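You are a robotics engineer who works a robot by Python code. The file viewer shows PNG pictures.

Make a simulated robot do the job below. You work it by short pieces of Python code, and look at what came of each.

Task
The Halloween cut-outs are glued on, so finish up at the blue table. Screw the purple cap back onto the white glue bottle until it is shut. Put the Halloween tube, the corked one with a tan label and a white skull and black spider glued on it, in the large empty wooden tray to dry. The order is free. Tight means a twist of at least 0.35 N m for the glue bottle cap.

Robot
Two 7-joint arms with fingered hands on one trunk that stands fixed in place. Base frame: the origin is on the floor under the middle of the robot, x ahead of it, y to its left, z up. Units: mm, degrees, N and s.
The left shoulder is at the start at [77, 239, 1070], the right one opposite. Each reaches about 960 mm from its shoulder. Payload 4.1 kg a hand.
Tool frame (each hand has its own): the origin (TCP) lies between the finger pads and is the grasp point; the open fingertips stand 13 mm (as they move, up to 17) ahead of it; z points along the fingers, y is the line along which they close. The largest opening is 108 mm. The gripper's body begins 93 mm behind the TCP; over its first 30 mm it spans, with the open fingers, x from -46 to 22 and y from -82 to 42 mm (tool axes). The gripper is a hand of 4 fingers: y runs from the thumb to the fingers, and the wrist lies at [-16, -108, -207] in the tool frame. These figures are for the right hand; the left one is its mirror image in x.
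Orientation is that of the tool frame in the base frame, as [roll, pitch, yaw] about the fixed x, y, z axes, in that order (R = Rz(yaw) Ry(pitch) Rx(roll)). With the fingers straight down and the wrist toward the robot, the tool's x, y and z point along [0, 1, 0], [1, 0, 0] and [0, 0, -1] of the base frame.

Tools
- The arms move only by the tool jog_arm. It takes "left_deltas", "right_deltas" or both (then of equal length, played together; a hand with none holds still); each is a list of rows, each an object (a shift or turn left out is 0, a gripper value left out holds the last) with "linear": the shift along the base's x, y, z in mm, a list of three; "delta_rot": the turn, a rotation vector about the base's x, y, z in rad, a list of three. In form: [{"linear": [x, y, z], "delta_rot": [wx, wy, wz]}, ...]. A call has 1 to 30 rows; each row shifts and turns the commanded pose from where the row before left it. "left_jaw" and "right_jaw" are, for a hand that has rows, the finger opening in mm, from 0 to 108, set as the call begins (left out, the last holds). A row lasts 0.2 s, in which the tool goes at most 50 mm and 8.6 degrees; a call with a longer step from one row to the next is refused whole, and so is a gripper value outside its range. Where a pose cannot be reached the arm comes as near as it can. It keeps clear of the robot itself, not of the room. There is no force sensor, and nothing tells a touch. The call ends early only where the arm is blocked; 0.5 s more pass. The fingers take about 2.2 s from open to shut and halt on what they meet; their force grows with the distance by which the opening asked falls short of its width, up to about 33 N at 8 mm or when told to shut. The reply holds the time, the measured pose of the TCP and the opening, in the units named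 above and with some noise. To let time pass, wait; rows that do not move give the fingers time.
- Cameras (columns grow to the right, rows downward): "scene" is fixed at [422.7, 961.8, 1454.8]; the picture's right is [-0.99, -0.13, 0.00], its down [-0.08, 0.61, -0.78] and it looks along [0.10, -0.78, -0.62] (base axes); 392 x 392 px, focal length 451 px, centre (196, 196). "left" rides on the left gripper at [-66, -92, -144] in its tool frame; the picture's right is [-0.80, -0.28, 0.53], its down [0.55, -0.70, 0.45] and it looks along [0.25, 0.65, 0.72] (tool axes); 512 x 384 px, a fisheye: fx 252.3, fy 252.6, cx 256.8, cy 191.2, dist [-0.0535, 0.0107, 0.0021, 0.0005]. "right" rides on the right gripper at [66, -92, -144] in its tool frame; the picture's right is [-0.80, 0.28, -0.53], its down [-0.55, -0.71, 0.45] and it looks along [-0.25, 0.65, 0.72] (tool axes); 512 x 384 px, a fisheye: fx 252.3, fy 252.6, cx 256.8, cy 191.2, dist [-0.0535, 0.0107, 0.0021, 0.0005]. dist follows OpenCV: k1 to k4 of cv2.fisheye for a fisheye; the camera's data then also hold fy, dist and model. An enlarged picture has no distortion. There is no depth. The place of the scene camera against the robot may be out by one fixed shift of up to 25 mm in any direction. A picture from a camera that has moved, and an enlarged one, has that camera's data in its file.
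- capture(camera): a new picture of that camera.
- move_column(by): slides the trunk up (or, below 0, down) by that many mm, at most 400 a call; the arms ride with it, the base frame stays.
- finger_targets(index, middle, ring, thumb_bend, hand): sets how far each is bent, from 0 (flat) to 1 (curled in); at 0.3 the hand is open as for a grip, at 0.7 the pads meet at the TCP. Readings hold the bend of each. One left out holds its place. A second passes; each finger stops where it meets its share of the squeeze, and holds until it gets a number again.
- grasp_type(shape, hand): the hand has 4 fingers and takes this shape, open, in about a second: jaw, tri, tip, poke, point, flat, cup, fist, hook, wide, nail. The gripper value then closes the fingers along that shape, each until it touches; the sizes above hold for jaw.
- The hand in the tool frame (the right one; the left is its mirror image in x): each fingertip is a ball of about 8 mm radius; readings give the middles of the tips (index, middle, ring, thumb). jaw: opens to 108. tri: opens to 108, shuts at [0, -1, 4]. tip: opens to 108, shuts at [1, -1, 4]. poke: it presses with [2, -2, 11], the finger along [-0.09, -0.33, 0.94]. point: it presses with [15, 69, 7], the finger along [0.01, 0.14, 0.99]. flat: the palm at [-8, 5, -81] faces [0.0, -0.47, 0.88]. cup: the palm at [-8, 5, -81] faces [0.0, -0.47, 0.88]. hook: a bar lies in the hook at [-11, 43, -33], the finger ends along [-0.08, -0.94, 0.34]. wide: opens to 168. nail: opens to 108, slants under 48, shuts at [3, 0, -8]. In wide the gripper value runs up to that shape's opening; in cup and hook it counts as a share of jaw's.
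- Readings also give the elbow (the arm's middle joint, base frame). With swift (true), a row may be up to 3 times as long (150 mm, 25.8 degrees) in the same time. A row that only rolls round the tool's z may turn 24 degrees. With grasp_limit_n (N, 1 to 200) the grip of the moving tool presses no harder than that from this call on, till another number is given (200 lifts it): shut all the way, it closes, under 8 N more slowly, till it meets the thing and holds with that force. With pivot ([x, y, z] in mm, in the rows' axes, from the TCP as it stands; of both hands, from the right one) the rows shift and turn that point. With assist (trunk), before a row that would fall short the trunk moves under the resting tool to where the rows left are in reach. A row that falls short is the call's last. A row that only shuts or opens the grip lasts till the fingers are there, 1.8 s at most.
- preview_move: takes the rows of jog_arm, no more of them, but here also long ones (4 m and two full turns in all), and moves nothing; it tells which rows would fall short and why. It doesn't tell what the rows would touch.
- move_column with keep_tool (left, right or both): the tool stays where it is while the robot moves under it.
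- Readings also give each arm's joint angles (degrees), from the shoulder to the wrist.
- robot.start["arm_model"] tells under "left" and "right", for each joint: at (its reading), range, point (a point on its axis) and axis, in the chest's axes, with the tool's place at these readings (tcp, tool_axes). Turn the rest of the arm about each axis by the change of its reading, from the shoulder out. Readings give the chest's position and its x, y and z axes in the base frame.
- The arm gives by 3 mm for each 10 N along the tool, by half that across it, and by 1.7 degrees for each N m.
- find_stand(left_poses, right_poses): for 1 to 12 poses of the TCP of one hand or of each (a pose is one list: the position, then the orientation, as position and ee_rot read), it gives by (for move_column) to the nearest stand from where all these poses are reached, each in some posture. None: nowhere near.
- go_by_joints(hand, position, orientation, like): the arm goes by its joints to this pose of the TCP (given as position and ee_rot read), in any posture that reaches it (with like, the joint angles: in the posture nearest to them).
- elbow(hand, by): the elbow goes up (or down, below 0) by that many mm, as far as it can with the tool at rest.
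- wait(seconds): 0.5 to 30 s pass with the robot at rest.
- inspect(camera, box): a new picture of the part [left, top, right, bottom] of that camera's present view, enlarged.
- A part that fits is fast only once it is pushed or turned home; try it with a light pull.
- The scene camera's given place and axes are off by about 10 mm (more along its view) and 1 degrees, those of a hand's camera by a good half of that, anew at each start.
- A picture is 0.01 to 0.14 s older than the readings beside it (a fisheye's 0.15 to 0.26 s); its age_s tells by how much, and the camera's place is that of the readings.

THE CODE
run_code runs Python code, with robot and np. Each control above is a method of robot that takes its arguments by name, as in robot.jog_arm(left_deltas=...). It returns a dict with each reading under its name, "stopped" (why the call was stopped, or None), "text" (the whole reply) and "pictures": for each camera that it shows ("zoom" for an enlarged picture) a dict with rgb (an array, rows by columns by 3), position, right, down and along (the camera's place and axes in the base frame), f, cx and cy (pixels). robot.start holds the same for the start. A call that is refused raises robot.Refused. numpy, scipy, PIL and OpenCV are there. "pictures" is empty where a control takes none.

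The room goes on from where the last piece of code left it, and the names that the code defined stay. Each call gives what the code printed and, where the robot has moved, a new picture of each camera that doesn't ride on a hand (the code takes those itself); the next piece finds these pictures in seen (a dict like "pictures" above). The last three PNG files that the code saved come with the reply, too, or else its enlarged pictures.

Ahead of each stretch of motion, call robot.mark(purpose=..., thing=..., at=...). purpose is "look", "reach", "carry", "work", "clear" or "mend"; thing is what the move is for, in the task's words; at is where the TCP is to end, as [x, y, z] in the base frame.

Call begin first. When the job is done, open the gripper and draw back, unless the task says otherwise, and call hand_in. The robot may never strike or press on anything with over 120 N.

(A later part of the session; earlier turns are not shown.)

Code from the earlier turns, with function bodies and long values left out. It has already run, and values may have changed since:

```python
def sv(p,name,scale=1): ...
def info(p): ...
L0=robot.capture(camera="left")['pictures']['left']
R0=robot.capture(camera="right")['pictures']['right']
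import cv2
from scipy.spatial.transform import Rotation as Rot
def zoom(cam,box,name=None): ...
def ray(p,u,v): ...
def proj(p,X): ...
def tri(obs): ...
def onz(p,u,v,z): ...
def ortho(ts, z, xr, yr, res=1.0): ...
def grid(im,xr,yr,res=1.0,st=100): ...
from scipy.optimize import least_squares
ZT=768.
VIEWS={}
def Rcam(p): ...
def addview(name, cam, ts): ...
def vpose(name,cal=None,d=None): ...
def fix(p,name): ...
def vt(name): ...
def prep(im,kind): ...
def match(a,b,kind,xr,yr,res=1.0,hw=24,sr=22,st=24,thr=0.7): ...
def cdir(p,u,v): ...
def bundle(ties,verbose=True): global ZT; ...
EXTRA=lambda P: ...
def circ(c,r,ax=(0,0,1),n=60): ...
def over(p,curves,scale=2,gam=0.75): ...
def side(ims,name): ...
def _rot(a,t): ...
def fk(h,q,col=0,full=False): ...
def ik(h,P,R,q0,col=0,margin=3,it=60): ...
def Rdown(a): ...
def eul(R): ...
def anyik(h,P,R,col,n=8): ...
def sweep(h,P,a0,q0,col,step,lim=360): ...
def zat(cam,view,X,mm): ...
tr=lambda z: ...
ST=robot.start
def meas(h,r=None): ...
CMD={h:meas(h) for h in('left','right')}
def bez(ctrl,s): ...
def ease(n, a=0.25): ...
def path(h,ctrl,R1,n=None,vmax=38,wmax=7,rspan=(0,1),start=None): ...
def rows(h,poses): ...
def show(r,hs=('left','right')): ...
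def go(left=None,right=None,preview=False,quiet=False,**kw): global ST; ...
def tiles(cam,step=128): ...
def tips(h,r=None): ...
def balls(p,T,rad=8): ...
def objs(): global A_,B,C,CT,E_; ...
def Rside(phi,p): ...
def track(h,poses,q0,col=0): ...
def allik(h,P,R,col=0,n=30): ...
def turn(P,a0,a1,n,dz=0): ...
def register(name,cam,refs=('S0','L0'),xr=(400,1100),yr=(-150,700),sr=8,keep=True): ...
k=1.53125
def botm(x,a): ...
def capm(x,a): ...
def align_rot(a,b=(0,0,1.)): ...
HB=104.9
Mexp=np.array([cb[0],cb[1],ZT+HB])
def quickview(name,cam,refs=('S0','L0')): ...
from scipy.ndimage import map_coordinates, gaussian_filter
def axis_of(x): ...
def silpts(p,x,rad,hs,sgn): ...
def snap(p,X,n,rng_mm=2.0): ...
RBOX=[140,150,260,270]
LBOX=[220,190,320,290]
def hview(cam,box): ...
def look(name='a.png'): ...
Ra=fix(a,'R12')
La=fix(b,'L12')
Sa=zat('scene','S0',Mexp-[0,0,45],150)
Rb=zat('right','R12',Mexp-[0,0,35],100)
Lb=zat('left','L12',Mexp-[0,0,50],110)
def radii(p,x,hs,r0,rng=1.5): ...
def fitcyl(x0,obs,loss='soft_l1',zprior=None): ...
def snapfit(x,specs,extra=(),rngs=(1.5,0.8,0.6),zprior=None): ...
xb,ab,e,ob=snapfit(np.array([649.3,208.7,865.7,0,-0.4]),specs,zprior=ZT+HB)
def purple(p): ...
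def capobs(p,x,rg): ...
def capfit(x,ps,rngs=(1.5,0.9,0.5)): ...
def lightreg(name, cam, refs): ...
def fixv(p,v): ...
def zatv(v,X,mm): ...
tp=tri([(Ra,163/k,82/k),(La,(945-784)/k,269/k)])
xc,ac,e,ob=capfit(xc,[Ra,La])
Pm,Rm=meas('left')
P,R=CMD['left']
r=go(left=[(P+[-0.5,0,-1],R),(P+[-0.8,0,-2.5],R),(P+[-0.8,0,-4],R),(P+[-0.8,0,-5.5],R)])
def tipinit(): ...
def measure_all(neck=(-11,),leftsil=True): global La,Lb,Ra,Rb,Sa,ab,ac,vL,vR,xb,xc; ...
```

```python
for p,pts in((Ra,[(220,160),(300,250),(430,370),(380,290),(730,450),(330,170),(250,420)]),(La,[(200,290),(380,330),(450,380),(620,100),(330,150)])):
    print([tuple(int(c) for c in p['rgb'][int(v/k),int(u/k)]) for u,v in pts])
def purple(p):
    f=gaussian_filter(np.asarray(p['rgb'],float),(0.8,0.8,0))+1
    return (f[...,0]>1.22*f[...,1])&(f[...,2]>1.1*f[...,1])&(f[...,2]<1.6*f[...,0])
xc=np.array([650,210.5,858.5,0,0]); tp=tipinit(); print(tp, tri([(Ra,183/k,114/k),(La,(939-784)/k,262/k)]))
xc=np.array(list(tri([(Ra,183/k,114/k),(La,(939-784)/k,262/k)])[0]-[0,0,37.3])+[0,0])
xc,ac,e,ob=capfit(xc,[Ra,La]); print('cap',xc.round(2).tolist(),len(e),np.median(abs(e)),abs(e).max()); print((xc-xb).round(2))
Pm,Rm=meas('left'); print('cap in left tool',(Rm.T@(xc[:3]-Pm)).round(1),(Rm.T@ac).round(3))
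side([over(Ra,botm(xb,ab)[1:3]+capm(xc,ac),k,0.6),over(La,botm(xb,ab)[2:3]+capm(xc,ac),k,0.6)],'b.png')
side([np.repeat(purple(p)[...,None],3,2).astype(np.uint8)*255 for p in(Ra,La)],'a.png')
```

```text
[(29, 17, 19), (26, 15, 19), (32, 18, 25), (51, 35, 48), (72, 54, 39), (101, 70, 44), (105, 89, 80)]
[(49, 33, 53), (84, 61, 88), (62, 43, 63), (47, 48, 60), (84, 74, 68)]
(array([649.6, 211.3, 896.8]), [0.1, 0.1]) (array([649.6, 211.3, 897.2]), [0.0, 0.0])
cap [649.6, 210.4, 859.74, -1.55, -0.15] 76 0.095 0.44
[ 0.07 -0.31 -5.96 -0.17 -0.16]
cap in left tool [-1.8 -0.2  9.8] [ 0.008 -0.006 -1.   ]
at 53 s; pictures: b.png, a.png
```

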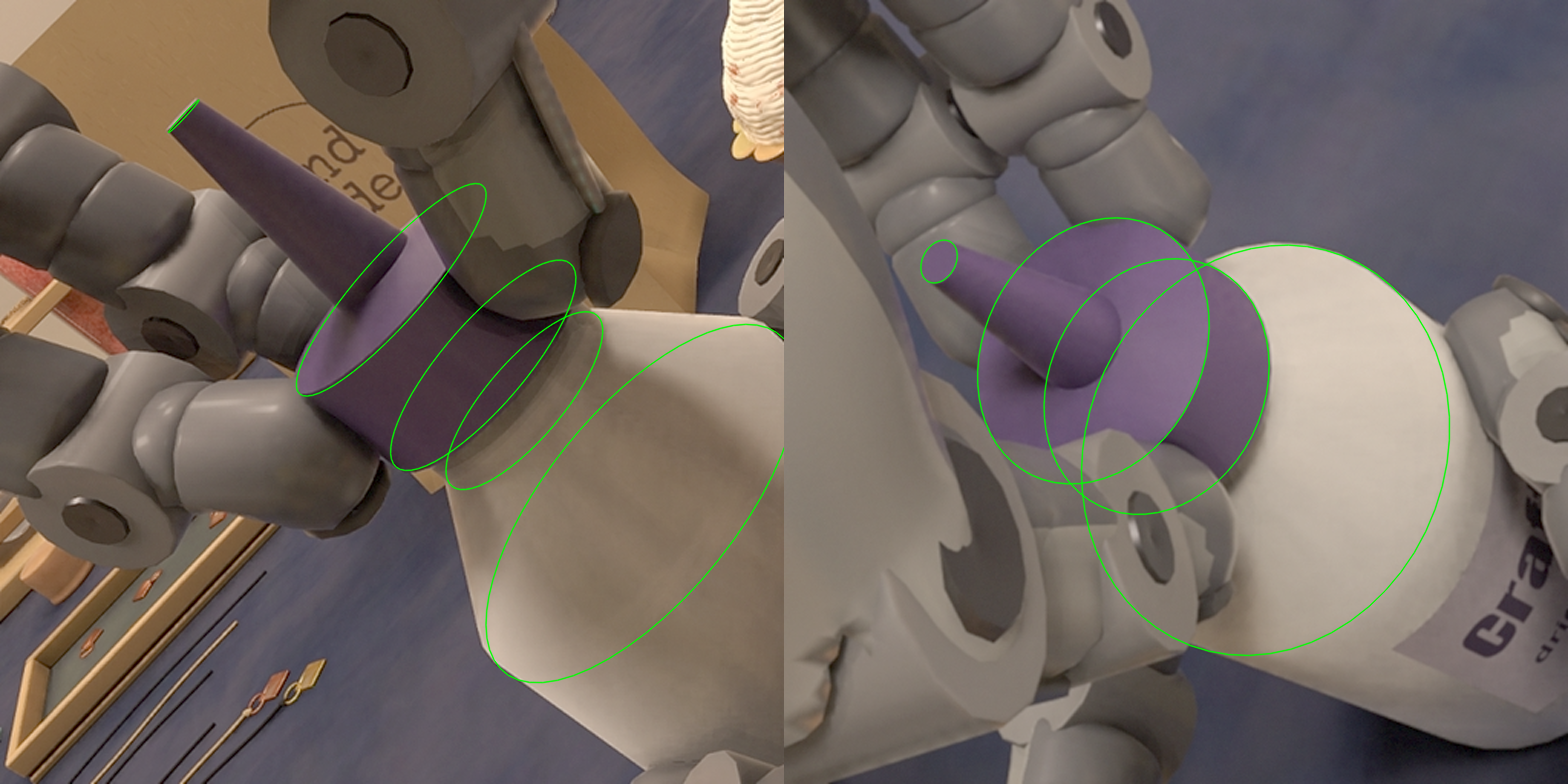

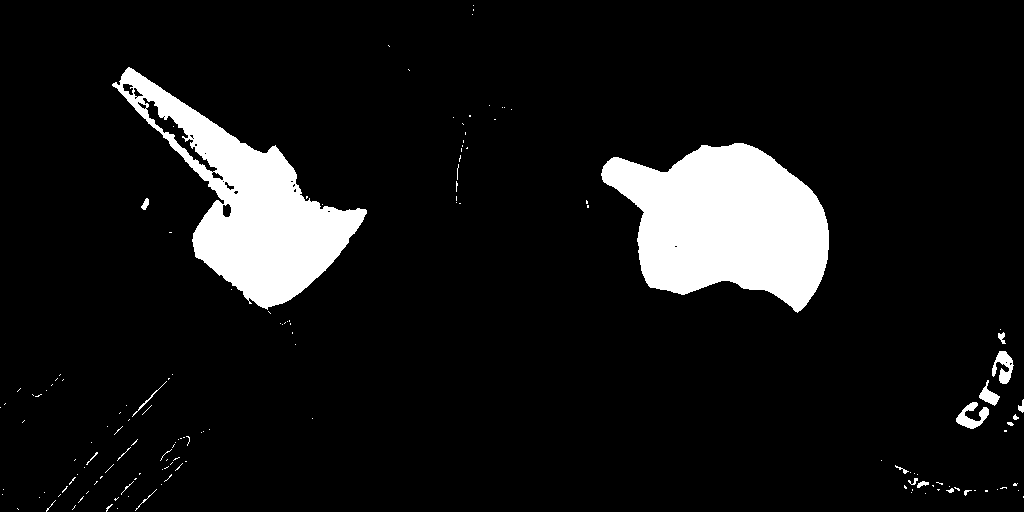

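```python
def purple(p):
    f=gaussian_filter(np.asarray(p['rgb'],float),(0.8,0.8,0))+1
    return (f[...,0]>1.22*f[...,1])&(f[...,2]>1.02*f[...,1])&(f[...,2]<1.6*f[...,0])
def mount(h):
    s=-1 if h=='left' else 1
    p=robot.start; Pm,Rm=meas(h,robot.start); c=L0 if h=='left' else R0
    return np.array([66.*s,-92,-144]),Rm.T@Rcam(c)
def toolpose(v):
    # true tool pose from a registered camera view
    pc,Rc=mount(v['cam']); pos=v['pos']+v['R']@v['d'][:3]; R=v['R']@Rot.from_rotvec(np.radians(v['d'][3:])).as_matrix()
    Rt=R@Rc.T; return pos-Rt@pc,Rt
Pt,Rt=toolpose(vL); off=Rt.T@(xc[:3]-Pt); print('true tcp',Pt.round(1),'cmd',CMD['left'][0].round(1),'cap in tool',off.round(2),(Rt.T@ac).round(3),'rot err',np.degrees(Rot.from_matrix(Rt@CMD['left'][1].T).as_rotvec()).round(2))
for n in('L10','L11','L12'):
    print(n,toolpose(VIEWS[n])[0].round(1))
P,R=CMD['left']; print('centre by cmd',(P+R@off).round(1),'base of bottle',(xb[:3]-HB*ab).round(1))
```

```text
true tcp [647.1 212.7 870. ] cmd [648.6 211.3 867.6] cap in tool [-2.18 -2.41 10.32] [ 0.008 -0.004 -1.   ] rot err [ 0.32  0.11 -0.13]
L10 [643.3 211.4 915.9]
L11 [646.6 212.3 881.2]
L12 [645.  210.5 875.2]
centre by cmd [651.2 208.9 857.3] base of bottle [649.5 208.2 760.8]
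at 53 s; pictures: none, as the robot has not moved
```

```python
OFF=np.array([-1.0,-2.2,10.3])
def screw(a0,a1,c0,c1,n,Rstart=None,acc=0.2):
    s=ease(n,acc)[1:]; out=[]
    tl=np.zeros(3) if Rstart is None else Rot.from_matrix(Rstart@Rdown(a0).T).as_rotvec()
    for t in s:
        w=min(1,t*2)
        R=Rot.from_rotvec(tl*(1-w)).as_matrix()@Rdown(a0+(a1-a0)*t)
        c=np.array(c0,float)+(np.array(c1,float)-c0)*np.array([w,w,t]); out.append((c-R@OFF,R))
    return out
P,R=CMD['left']; c0=P+R@OFF; c1=np.array([649.5,208.6,c0[2]-0.8]); print(c0,c1)
pl=screw(100,-20,c0,c1,18,R)
pv=go(left=pl,preview=True)
if 'every row is in reach' in pv['text']:
    robot.mark(purpose='work',thing='purple cap',at=pl[-1][0].tolist())
    r=go(left=pl); show(r,['right']); print(r['left_fingertips'],r['right_fingertips'],[l for l in r['text'].split('\n') if 'allow' in l])
    HEAD=-20; CEN=c1
    measure_all(leftsil=False)
    side([over(Sa,[],2,0.8),over(Rb,[],k,0.8)],'a.png')
```

```text
[649.96754709 208.934161   857.3437101 ] [649.5       208.6       856.5437101]
every row is in reach
left fingertips at the last pose, as now bent (base frame): [[662.0, 194.0, 864.0], [667.0, 212.0, 864.0], [657.0, 234.0, 939.0], [633.0, 216.0, 866.0]]
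t 57.0 stopped None
left [651.3 209.6 868.5] [179.8, 0.2, 70.2] w 17.6 err [-0.6  0.8  1.7] [-0.26 -0.12  0.2 ] q [103.1, 69.7, -117.6, 120.5, 50.9, -35.3, 76.1]
t 57.0 stopped None
right [653.7 209.6 815. ] [179.7, -76.2, 85.3] w 33.7 err [3.7 0.7 1.4] [-0.09  0.21 -0.  ] q [39.6, 11.4, -38.0, 83.8, -149.7, 25.8, -94.4]
[[-9.0, 14.7, 4.2], [9.7, 12.3, 3.7], [27.5, -4.3, -71.0], [0.9, -20.3, 1.4]] [[8.9, 23.2, 4.6], [-9.4, 26.3, 4.0], [-26.6, 25.2, 0.5], [-1.6, -29.9, 2.7]] ["left joints allow a turn about the tool's z of: [20.0, -160.0]"]
tmp [0. 0. 0.]
tmp [0. 0. 0.]
260 394 [-0.03  0.31  0.17  0.05  0.05 -0.03] [ 0.08 -0.27  0.58  0.17  0.03  0.13]
bottle [649.16, 209.34, 865.69, -0.06, -0.24] 18 0.035 0.08
tip (array([649.2, 209.2, 895.1]), [0.1, 0.1])
cap [649.06, 209.21, 858.15, 0.15, 0.17] 63 0.13 0.51
cap - mouth [-0.1  -0.12 -7.55  0.21  0.41]
cap in left tool [-1.1 -2.  10.4] [-0.005  0.007 -1.   ]
at 57 s; pictures: scene, b.png, a.png
```

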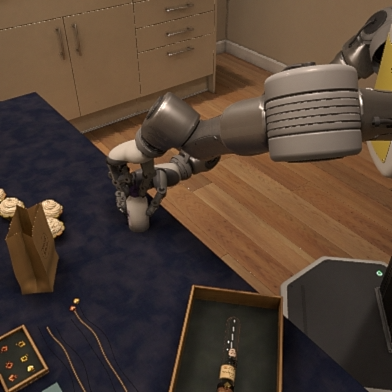

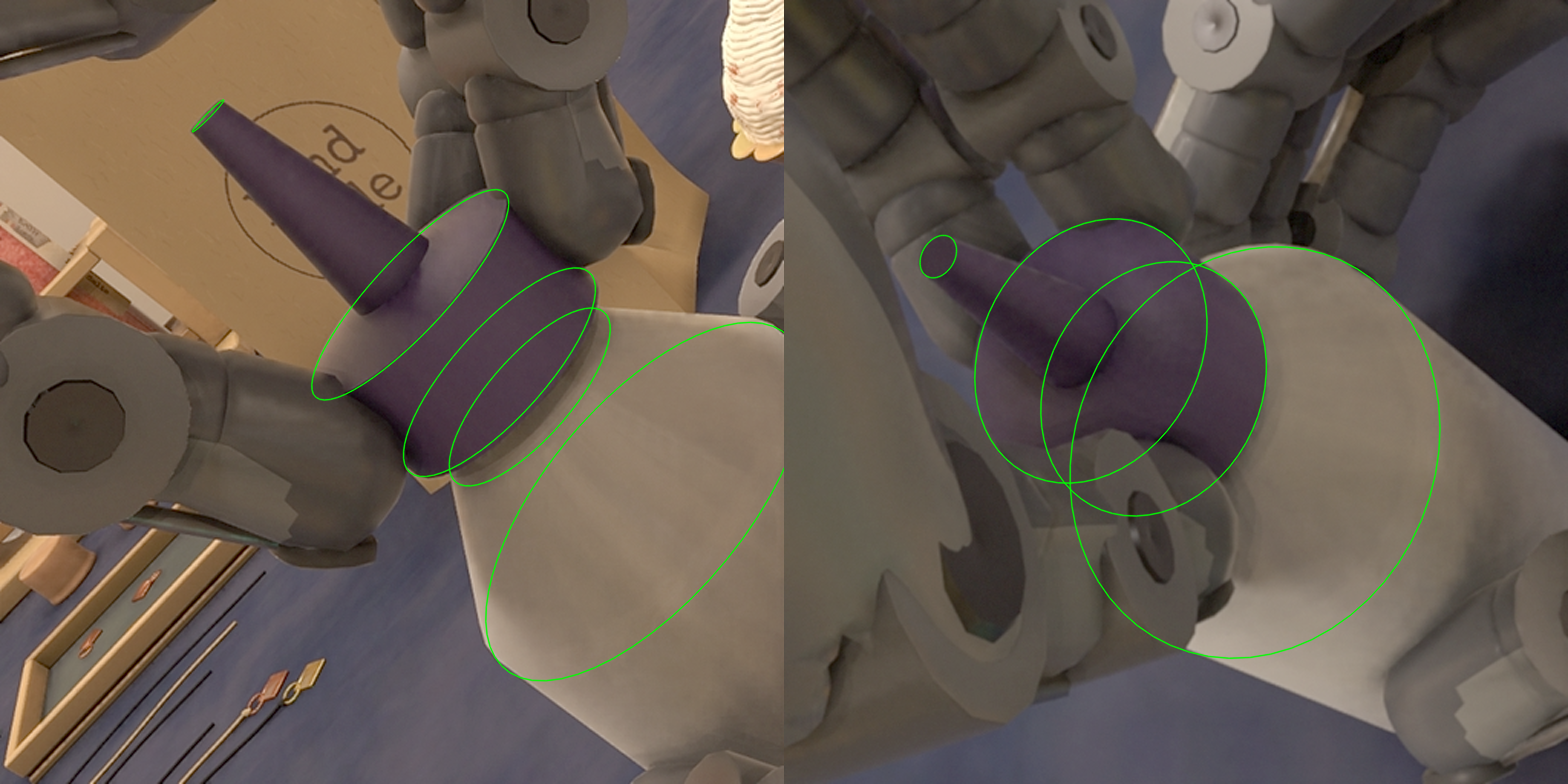

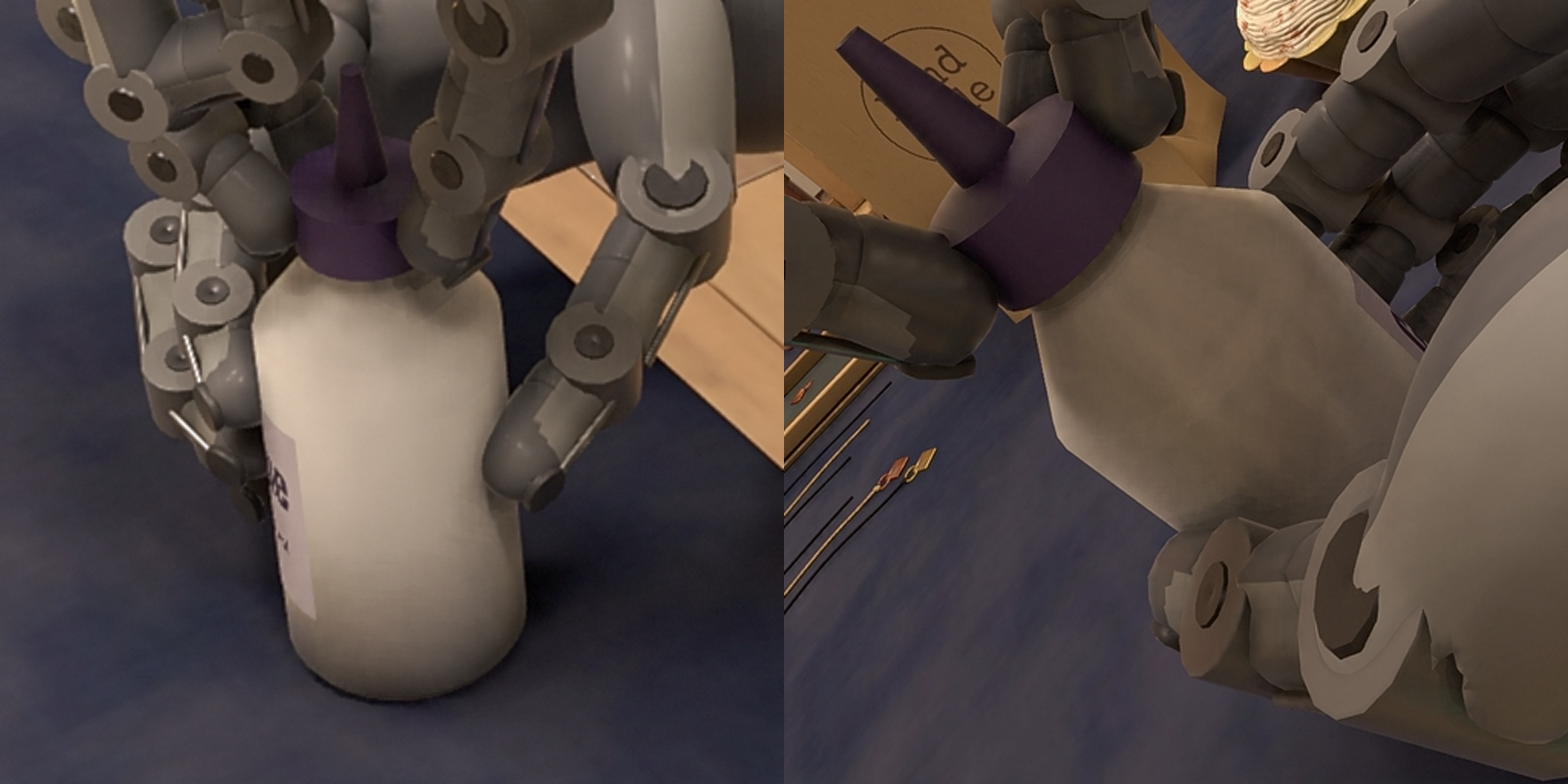

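```python
print(ST['left_elbow'])
for a1,n in((-215,29),(-180,24),(-140,18)):
    pl=screw(-20,a1,CEN,CEN+[0,0,(a1+20)/360*4.0],n,acc=0.15)
    print(a1); pv=go(left=pl,preview=True)
pl=screw(-20,-215,CEN,CEN+[0,0,-2.2],29,acc=0.15)
for (q,e) in track('left',pl,ST['left_joint angles'])[::2]: print(q.round(),round(e,1),fk('left',q,0,True)[2][3].round())
```

```text
[344.9, 493.0, 1221.8]
-215
every row is in reach
left fingertips at the last pose, as now bent (base frame): [[640.0, 224.0, 861.0], [631.0, 207.0, 861.0], [635.0, 184.0, 936.0], [663.0, 196.0, 863.0]]
-180
every row is in reach
left fingertips at the last pose, as now bent (base frame): [[632.0, 216.0, 862.0], [634.0, 197.0, 862.0], [651.0, 180.0, 937.0], [667.0, 206.0, 864.0]]
-140
every row is in reach
left fingertips at the last pose, as now bent (base frame): [[631.0, 203.0, 862.0], [645.0, 189.0, 862.0], [669.0, 187.0, 937.0], [664.0, 217.0, 864.0]]
[ 103.   69. -118.  119.   52.  -34.   74.] 0.3 [ 346.  489. 1221.]
[ 105.   69. -120.  118.   57.  -28.   64.] 0.0 [ 344.  487. 1228.]
[ 113.   65. -130.  115.   77.  -14.   37.] 0.1 [ 349.  462. 1261.]
[ 105.   67. -114.  108.  116.  -25.  -14.] 0.0 [ 354.  476. 1231.]
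[ 96.  67. -98. 100. 128. -41. -40.] 0.1 [ 363.  484. 1192.]
[ 91.  63. -90.  92. 134. -55. -59.] 0.0 [ 379.  475. 1168.]
[ 89.  59. -86.  84. 137. -68. -74.] 0.0 [ 398.  456. 1152.]
[ 88.  54. -83.  77. 137. -80. -87.] 0.0 [ 416.  432. 1141.]
[  88.   49.  -82.   71.  136.  -91. -100.] 0.0 [ 432.  406. 1133.]
[  88.   45.  -81.   67.  133. -101. -112.] 0.0 [ 444.  380. 1128.]
[  89.   42.  -82.   66.  129. -108. -124.] 0.0 [ 452.  360. 1125.]
[  90.   40.  -84.   67.  124. -112. -137.] 0.2 [ 457.  345. 1129.]
[  94.   39.  -90.   70.  122. -112. -151.] 0.1 [ 458.  333. 1145.]
[  95.   39.  -92.   74.  118. -112. -159.] 0.0 [ 458.  331. 1151.]
[  95.   39.  -92.   76.  116. -112. -161.] 0.0 [ 457.  331. 1152.]
at 57 s; pictures: scene
```

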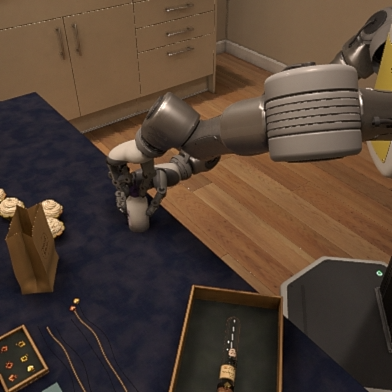

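```python
c1=CEN+[0,0,-1.6]
pl=screw(-20,-165,CEN,c1,26,acc=0.15)
robot.mark(purpose='work',thing='purple cap',at=pl[-1][0].tolist())
r=go(left=pl); show(r,['right']); print(r['left_fingertips'],r['right_fingertips'],[l for l in r['text'].split('\n') if 'allow' in l])
HEAD=-165; CEN=c1
def lightreg(name,cam,refs):
    import io,contextlib
    with contextlib.redirect_stdout(io.StringIO()):
        addview(name,cam,tiles(cam)); T=[]
        for b_ in refs: T+=match(name,b_,'table',(300,1100),(-150,750),1.0,sr=7)
    if len(T)<10: return VIEWS.pop(name),0
    da=np.array([t[3] for t in T]); Pb=[]
    for t in T:
        o,R=vpose(t[1]); w=R@t[4]; Pb.append(o+w*(ZT-o[2])/w[2])
    Pb=np.array(Pb)
    def res(d):
        o,R=vpose(name,d=d); w=da@R.T; e=(o+w*((ZT-o[2])/w[:,2])[:,None]-Pb)[:,:2]
        return np.concatenate([e.ravel()/0.4,d/np.array([.7,.7,.7,.1,.1,.1])])
    s=least_squares(res,np.zeros(6),loss='soft_l1'); VIEWS[name]['d']=s.x; v=VIEWS.pop(name); return v,len(T)
xc[2]-=1.5
measure_all(leftsil=False)
side([over(Sa,[],2,0.8),over(Rb,[],k,0.8)],'a.png')
```

```text
t 62.7 stopped None
left [647.8 206.4 866.1] [179.8, -0.6, -74.8] w 17.2 err [ 0.2 -0.7  0.9] [-0.63  0.04  0.2 ] q [88.8, 43.7, -81.5, 67.7, 130.5, -105.3, -120.7]
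t 62.7 stopped None
right [653.7 209.7 815.2] [179.2, -76.2, 85.4] w 33.6 err [3.7 0.8 1.6] [-0.1   0.09 -0.39] q [39.1, 11.0, -37.6, 84.0, -150.6, 26.2, -94.3]
[[-10.1, 15.2, 4.1], [9.8, 12.3, 3.6], [27.5, -4.3, -71.0], [0.9, -20.3, 1.4]] [[9.1, 21.5, 4.1], [-9.0, 24.6, 3.9], [-27.3, 24.9, -0.1], [-3.4, -31.8, 3.0]] ["left joints allow a turn about the tool's z of: [60.0, -110.0]"]
255 288 [-0.59 -0.84  0.75  0.01 -0.1   0.06] [-1.45  0.08  1.64  0.03 -0.02  0.07]
bottle [647.22, 209.23, 865.69, -0.37, -1.25] 18 0.055 0.11
tip (array([646.5, 209. , 893.7]), [0.2, 0.2])
cap [647.52, 209.26, 856.95, 0.08, -1.6] 56 0.11 0.36
cap - mouth [ 0.3   0.03 -8.74  0.45 -0.35]
cap in left tool [-2.9 -0.5  9.1] [ 0.004  0.031 -1.   ]
at 63 s; pictures: scene, b.png, a.png
```

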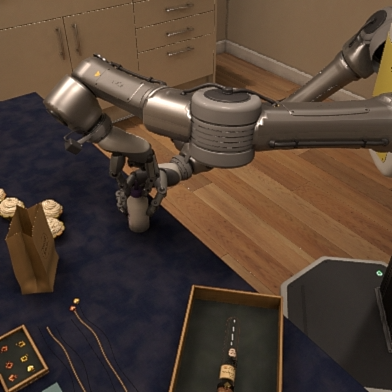

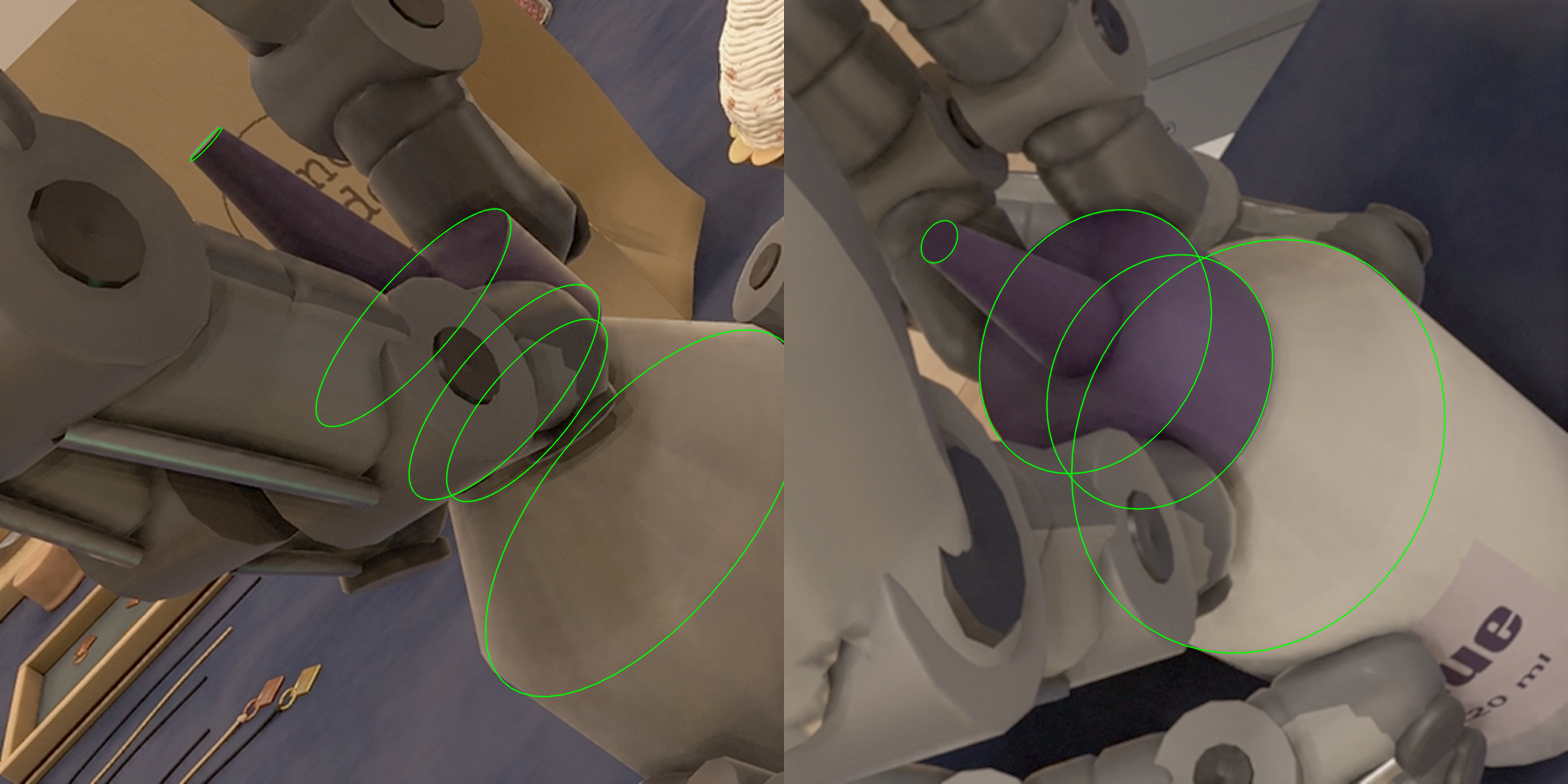

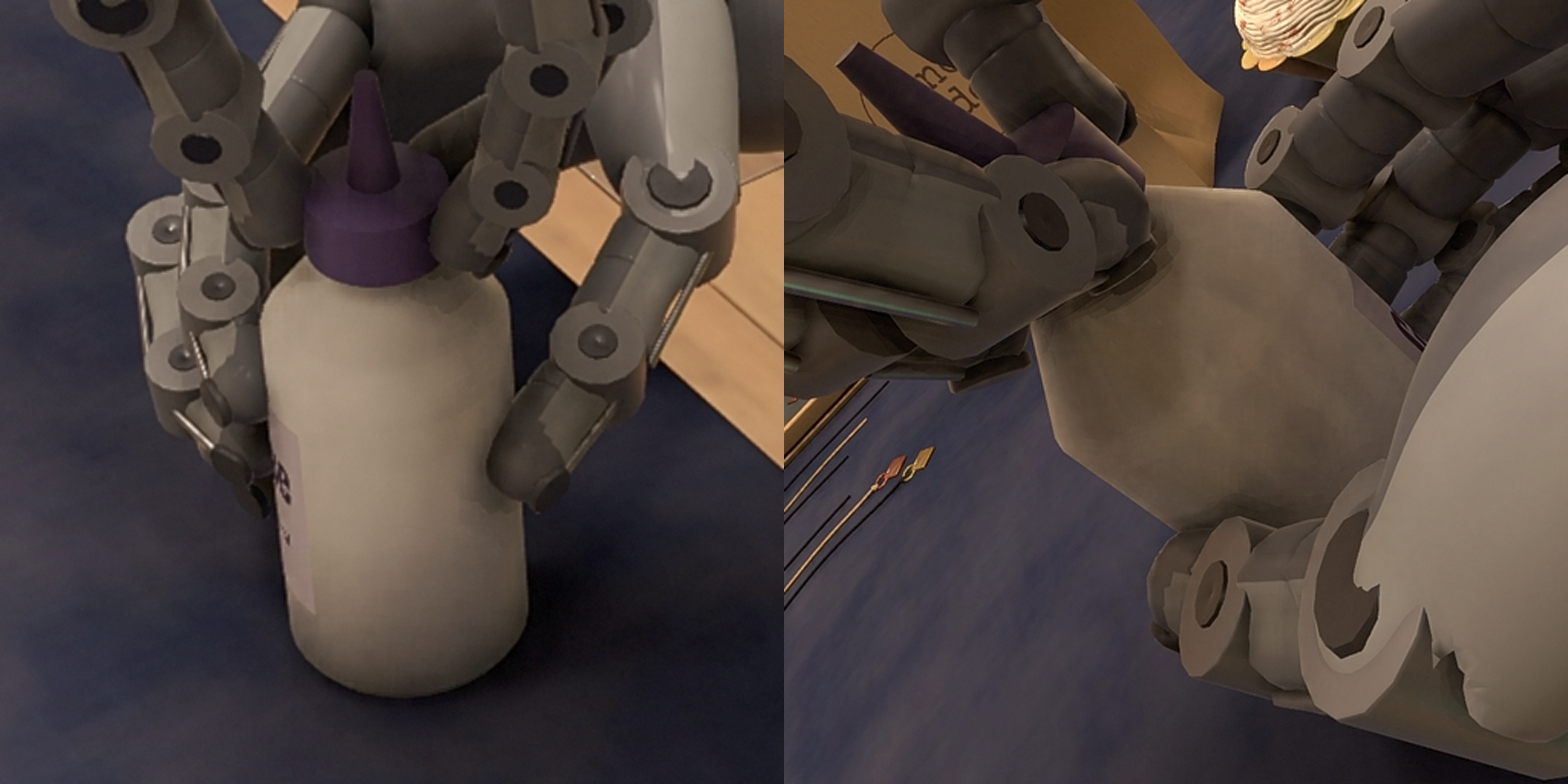

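```python
c1=CEN+[1.5,-0.2,-0.4]
pl=screw(-165,-218,CEN,c1,11,acc=0.2)
pv=go(left=pl,preview=True)
assert 'every row is in reach' in pv['text']
robot.mark(purpose='work',thing='purple cap',at=pl[-1][0].tolist())
r=go(left=pl,grasp_limit_n=30); show(r,['right']); print(r['left_fingertips'],r['right_fingertips'],[l for l in r['text'].split('\n') if 'allow' in l])
HEAD=-218; CEN=c1
measure_all(leftsil=False)
side([over(Sa,[],2,0.8),over(Rb,[],k,0.8)],'a.png')
```

```text
every row is in reach
left fingertips at the last pose, as now bent (base frame): [[643.0, 225.0, 862.0], [633.0, 208.0, 862.0], [635.0, 184.0, 937.0], [663.0, 195.0, 864.0]]
t 65.4 stopped None
left [646.4 207.7 867. ] [179.8, -0.6, -127.9] w 10.4 err [-2.3 -1.3  2.2] [-0.35  0.53  0.1 ] q [98.1, 39.2, -96.6, 77.5, 118.5, -109.9, -164.3]
t 65.4 stopped None
right [653.  212.4 816.1] [-179.2, -76.2, 83.7] w 32.7 err [3.  3.5 2.5] [-0.06  0.47 -0.53] q [39.5, 10.4, -36.8, 84.4, -150.9, 27.7, -94.2]
[[-11.1, 17.8, 5.9], [10.4, -6.4, -4.4], [27.5, -4.3, -71.0], [-0.2, -13.0, 1.8]] [[7.1, 24.9, 5.3], [-9.9, 25.8, 3.8], [-27.2, 24.8, -0.2], [-2.1, -29.3, 2.8]] ["left joints allow a turn about the tool's z of: [10.0, -170.0]"]
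268 296 [ 0.5  -0.75  0.68  0.07  0.11  0.04] [-1.38  0.42  2.05 -0.19 -0.03 -0.12]
bottle [645.14, 211.05, 865.69, -4.08, -2.88] 7 0.09 0.17
tip (array([656.4, 222.4, 895.4]), [0.5, 0.5])
cap [656.69, 219.84, 858.91, -4.08, 0.23] 33 0.13 0.37
cap - mouth [11.54  8.79 -6.79  0.    3.11]
cap in left tool [-16.   -0.7   7.9] [-0.048  0.044 -0.998]
at 65 s; pictures: scene, b.png, a.png
```

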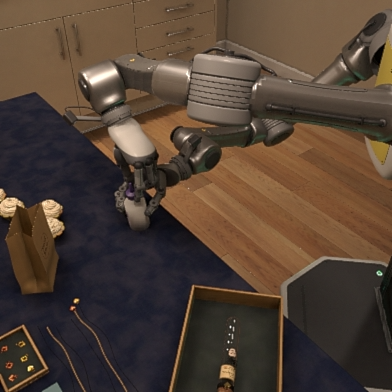

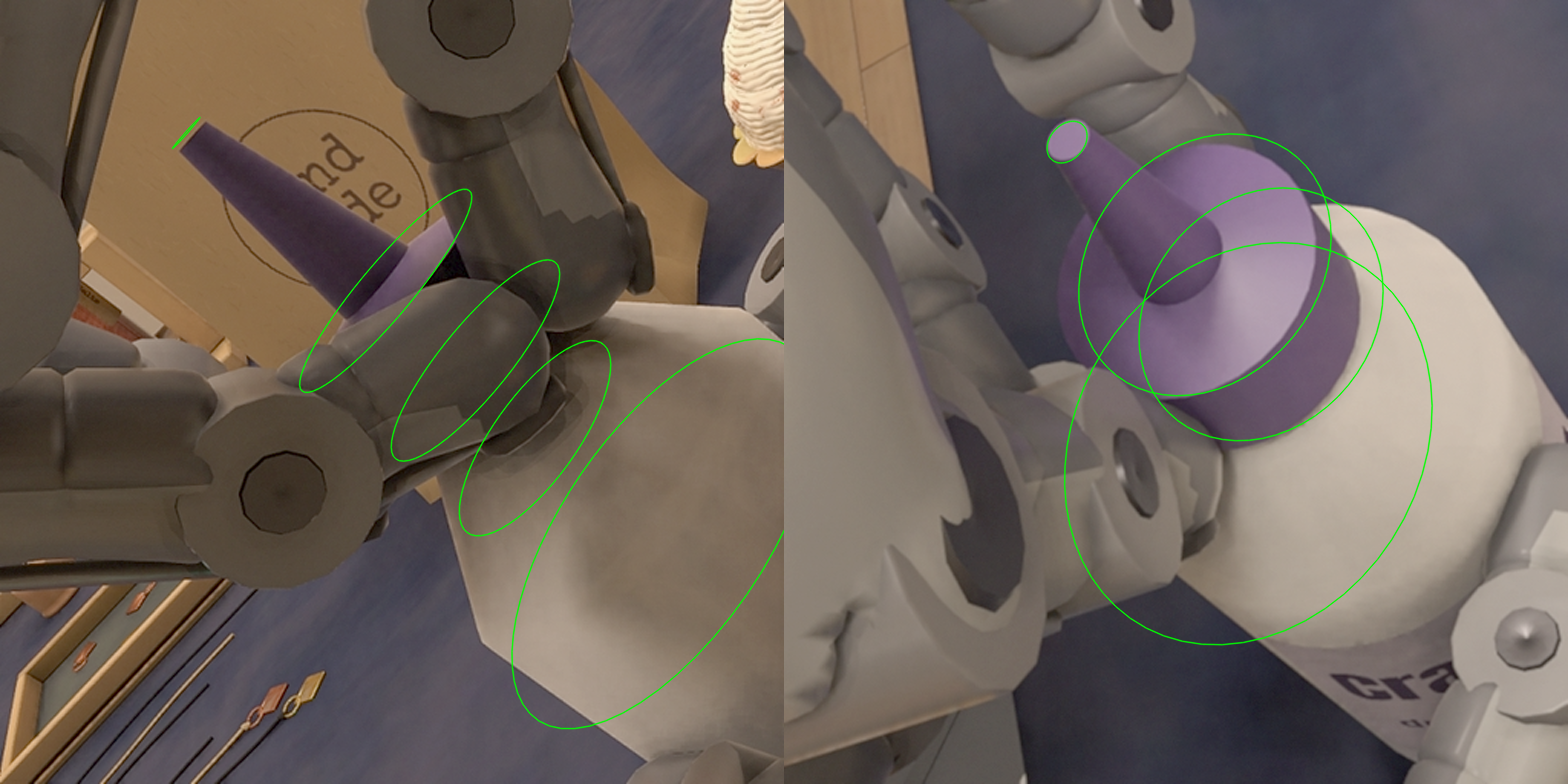

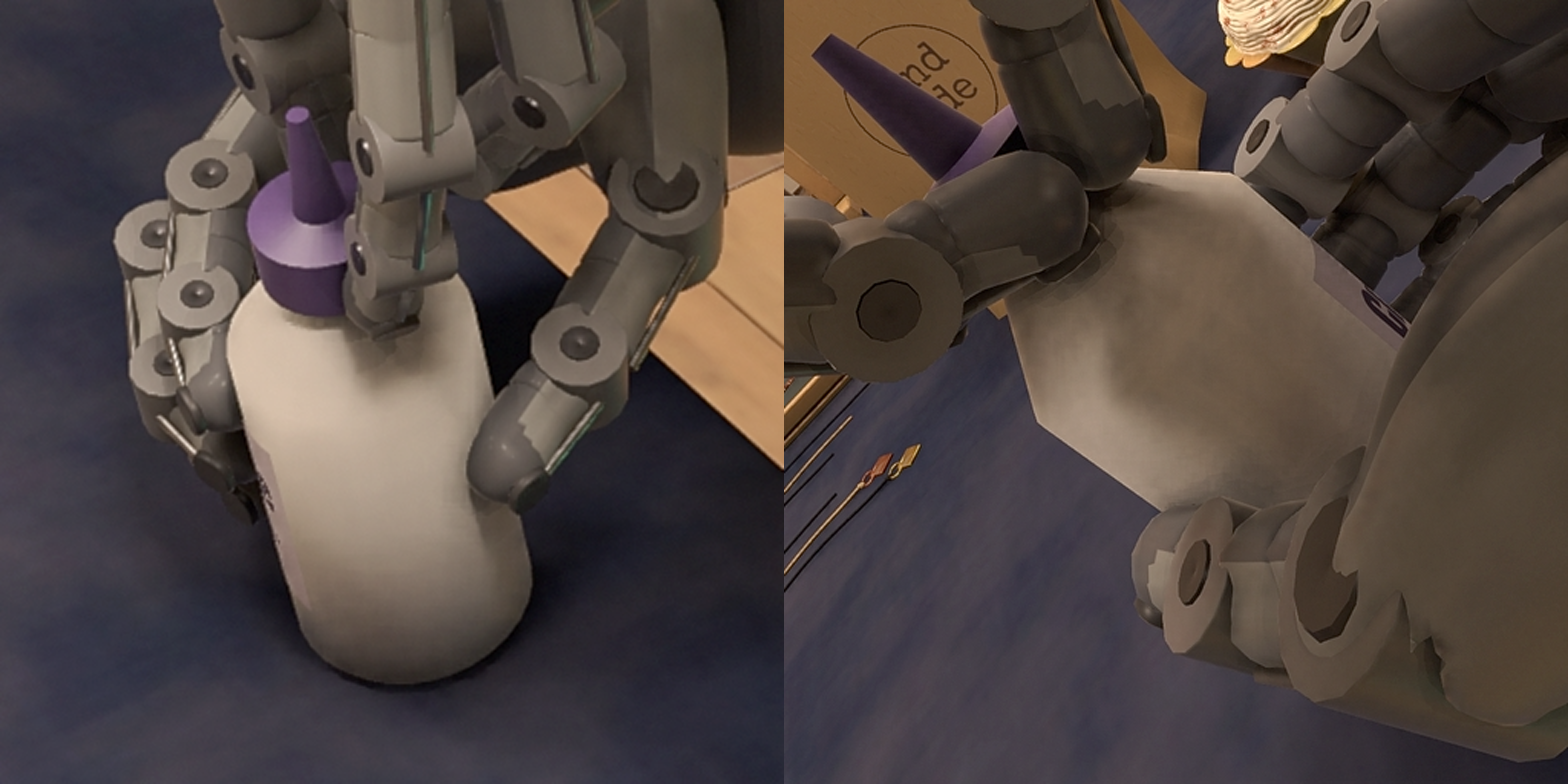

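```python
tp=tri([(Sa,297/2,115/2),(Ra,193/k,136/k),(La,(1067-784)/k,141/k)]); print(tp)
ob=[(Sa,297/2,115/2,'pt',0,28.3),(Ra,193/k,136/k,'pt',0,28.3),(La,(1067-784)/k,141/k,'pt',0,28.3),
    (Sa,230/2,365/2,'sil',23,0),(Sa,297/2,620/2,'sil',23,0),(Sa,480/2,325/2,'sil',23,0),(Sa,531/2,565/2,'sil',23,0),
    (Rb,(1045-784)/k,429/k,'sil',23,0),(Rb,(1150-784)/k,502/k,'sil',23,0),(Rb,(1245-784)/k,184/k,'sil',23,0),(La,(1190-784)/k,587/k,'sil',23,0),(La,(1390-784)/k,747/k,'sil',23,0)]
xb,ab,e=fitcyl([655,218,866,-7,4],ob); print(xb.round(2),e,'base',(xb[:3]-HB*ab).round(1))
xc,ac,e,ob=capfit(np.array(list(xb[:3]-9*ab)+list(xb[3:])),[Ra,La]); print('cap',xc.round(2).tolist(),len(e),np.median(abs(e)),abs(e).max()); print('along axis',(xc[:3]-xb[:3])@ab)
side([over(Sa,botm(xb,ab)[2:]+capm(xc,ac),2,0.8),over(La,botm(xb,ab)[2:3]+capm(xc,ac),k,0.6)],'b.png')
```

```text
(array([656.2, 222.5, 895.2]), [0.6, 0.7, 0.3])
[654.49 218.79 867.27  -7.7    3.02] [ 0.39  0.26 -0.17  0.11 -0.22 -0.92  0.1  -0.05 -0.1  -0.31  0.14  0.65
  0.23 -0.3  -0.33  0.03 -0.12 -0.11] base [649.  204.7 763.5]
cap [654.9, 217.63, 859.3, -7.8, 3.06] 58 0.07500000000000001 0.37
along axis -8.022648904991044
at 65 s; pictures: b.png
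```

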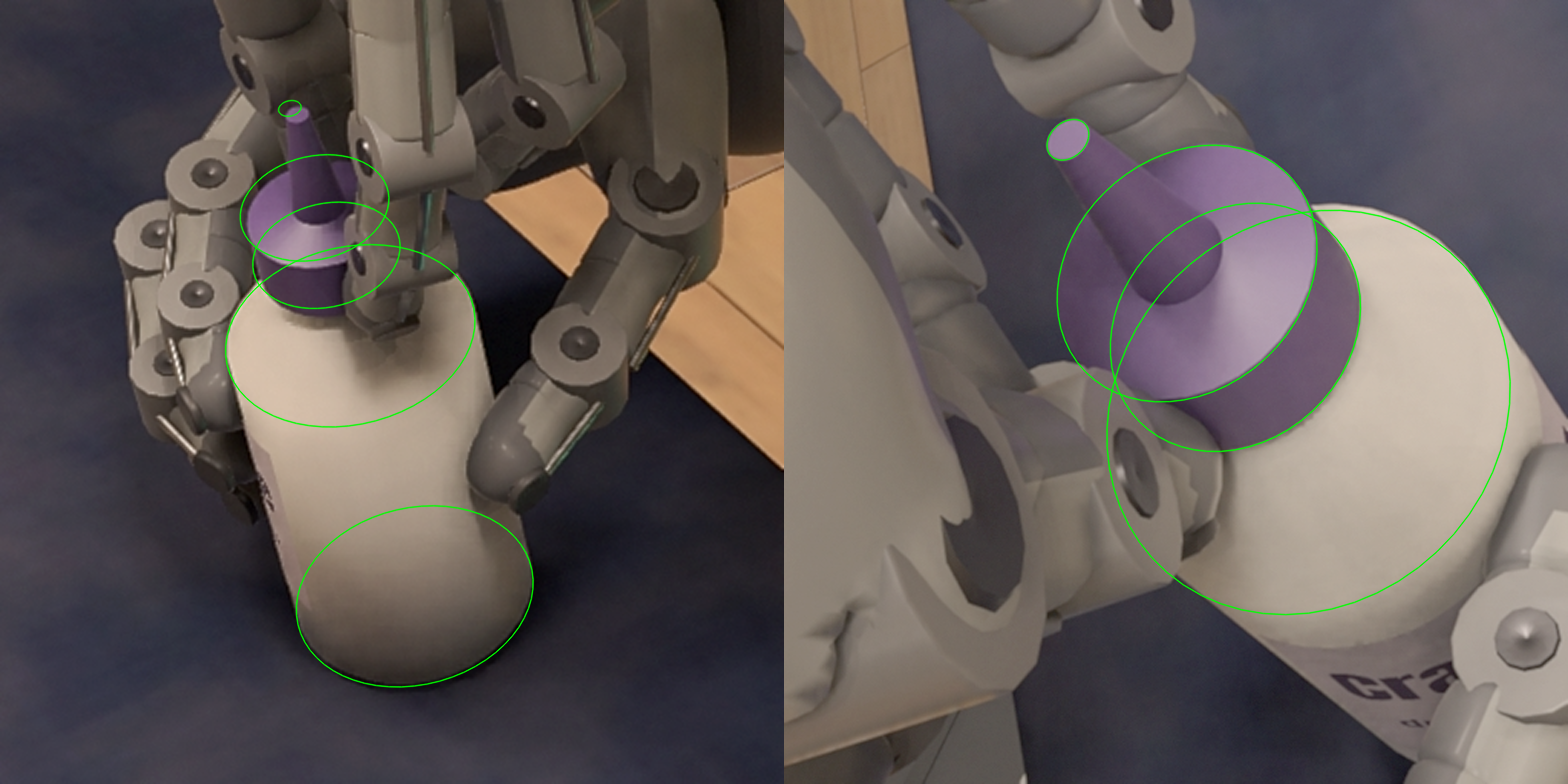

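```python
robot.mark(purpose='mend',thing='purple cap',at=CMD['left'][0].tolist())
r=go(left=[CMD['left']],left_jaw=56); show(r,['right']); print(r['left_fingertips'],r['right_fingertips'])
vR,n1=lightreg('tmp','right',('S0','L1')); vL,n2=lightreg('tmp','left',('S0','L0','L1'))
Ra=fixv(zoom('right',RBOX),vR); La=fixv(zoom('left',LBOX),vL); Sa=zat('scene','S0',Mexp-[0,0,45],150); Rb=zatv(vR,Mexp-[0,0,35],100); Lb=zatv(vL,Mexp-[0,0,50],110)
side([over(Ra,[],k,0.6),over(La,[],k,0.6)],'b.png'); side([over(Sa,botm(xb,ab)[2:]+capm(xc,ac),2,0.8),over(Rb,[],k,0.8)],'a.png')
```

```text
t 67.5 stopped None
left [648.2 209.3 865.1] [179.8, -0.4, -128.1] w 56.5 err [-0.5  0.3  0.3] [-0.19  0.4  -0.1 ] q [98.0, 39.4, -96.6, 77.8, 118.0, -109.7, -164.4]
t 67.5 stopped None
right [653.1 208.1 813.9] [179.7, -76.3, 85.3] w 33.6 err [ 3.1 -0.8  0.3] [ 0.01  0.2  -0.  ] q [39.6, 11.3, -37.5, 84.5, -149.7, 26.6, -94.5]
[[-8.8, 36.2, 5.5], [10.5, 35.5, 4.4], [27.2, -8.2, -59.8], [4.1, -37.1, 3.3]] [[8.6, 23.3, 3.5], [-8.8, 25.3, 4.6], [-27.2, 24.8, -0.2], [-2.4, -29.8, 3.0]]
at 68 s; pictures: scene, b.png, a.png
```

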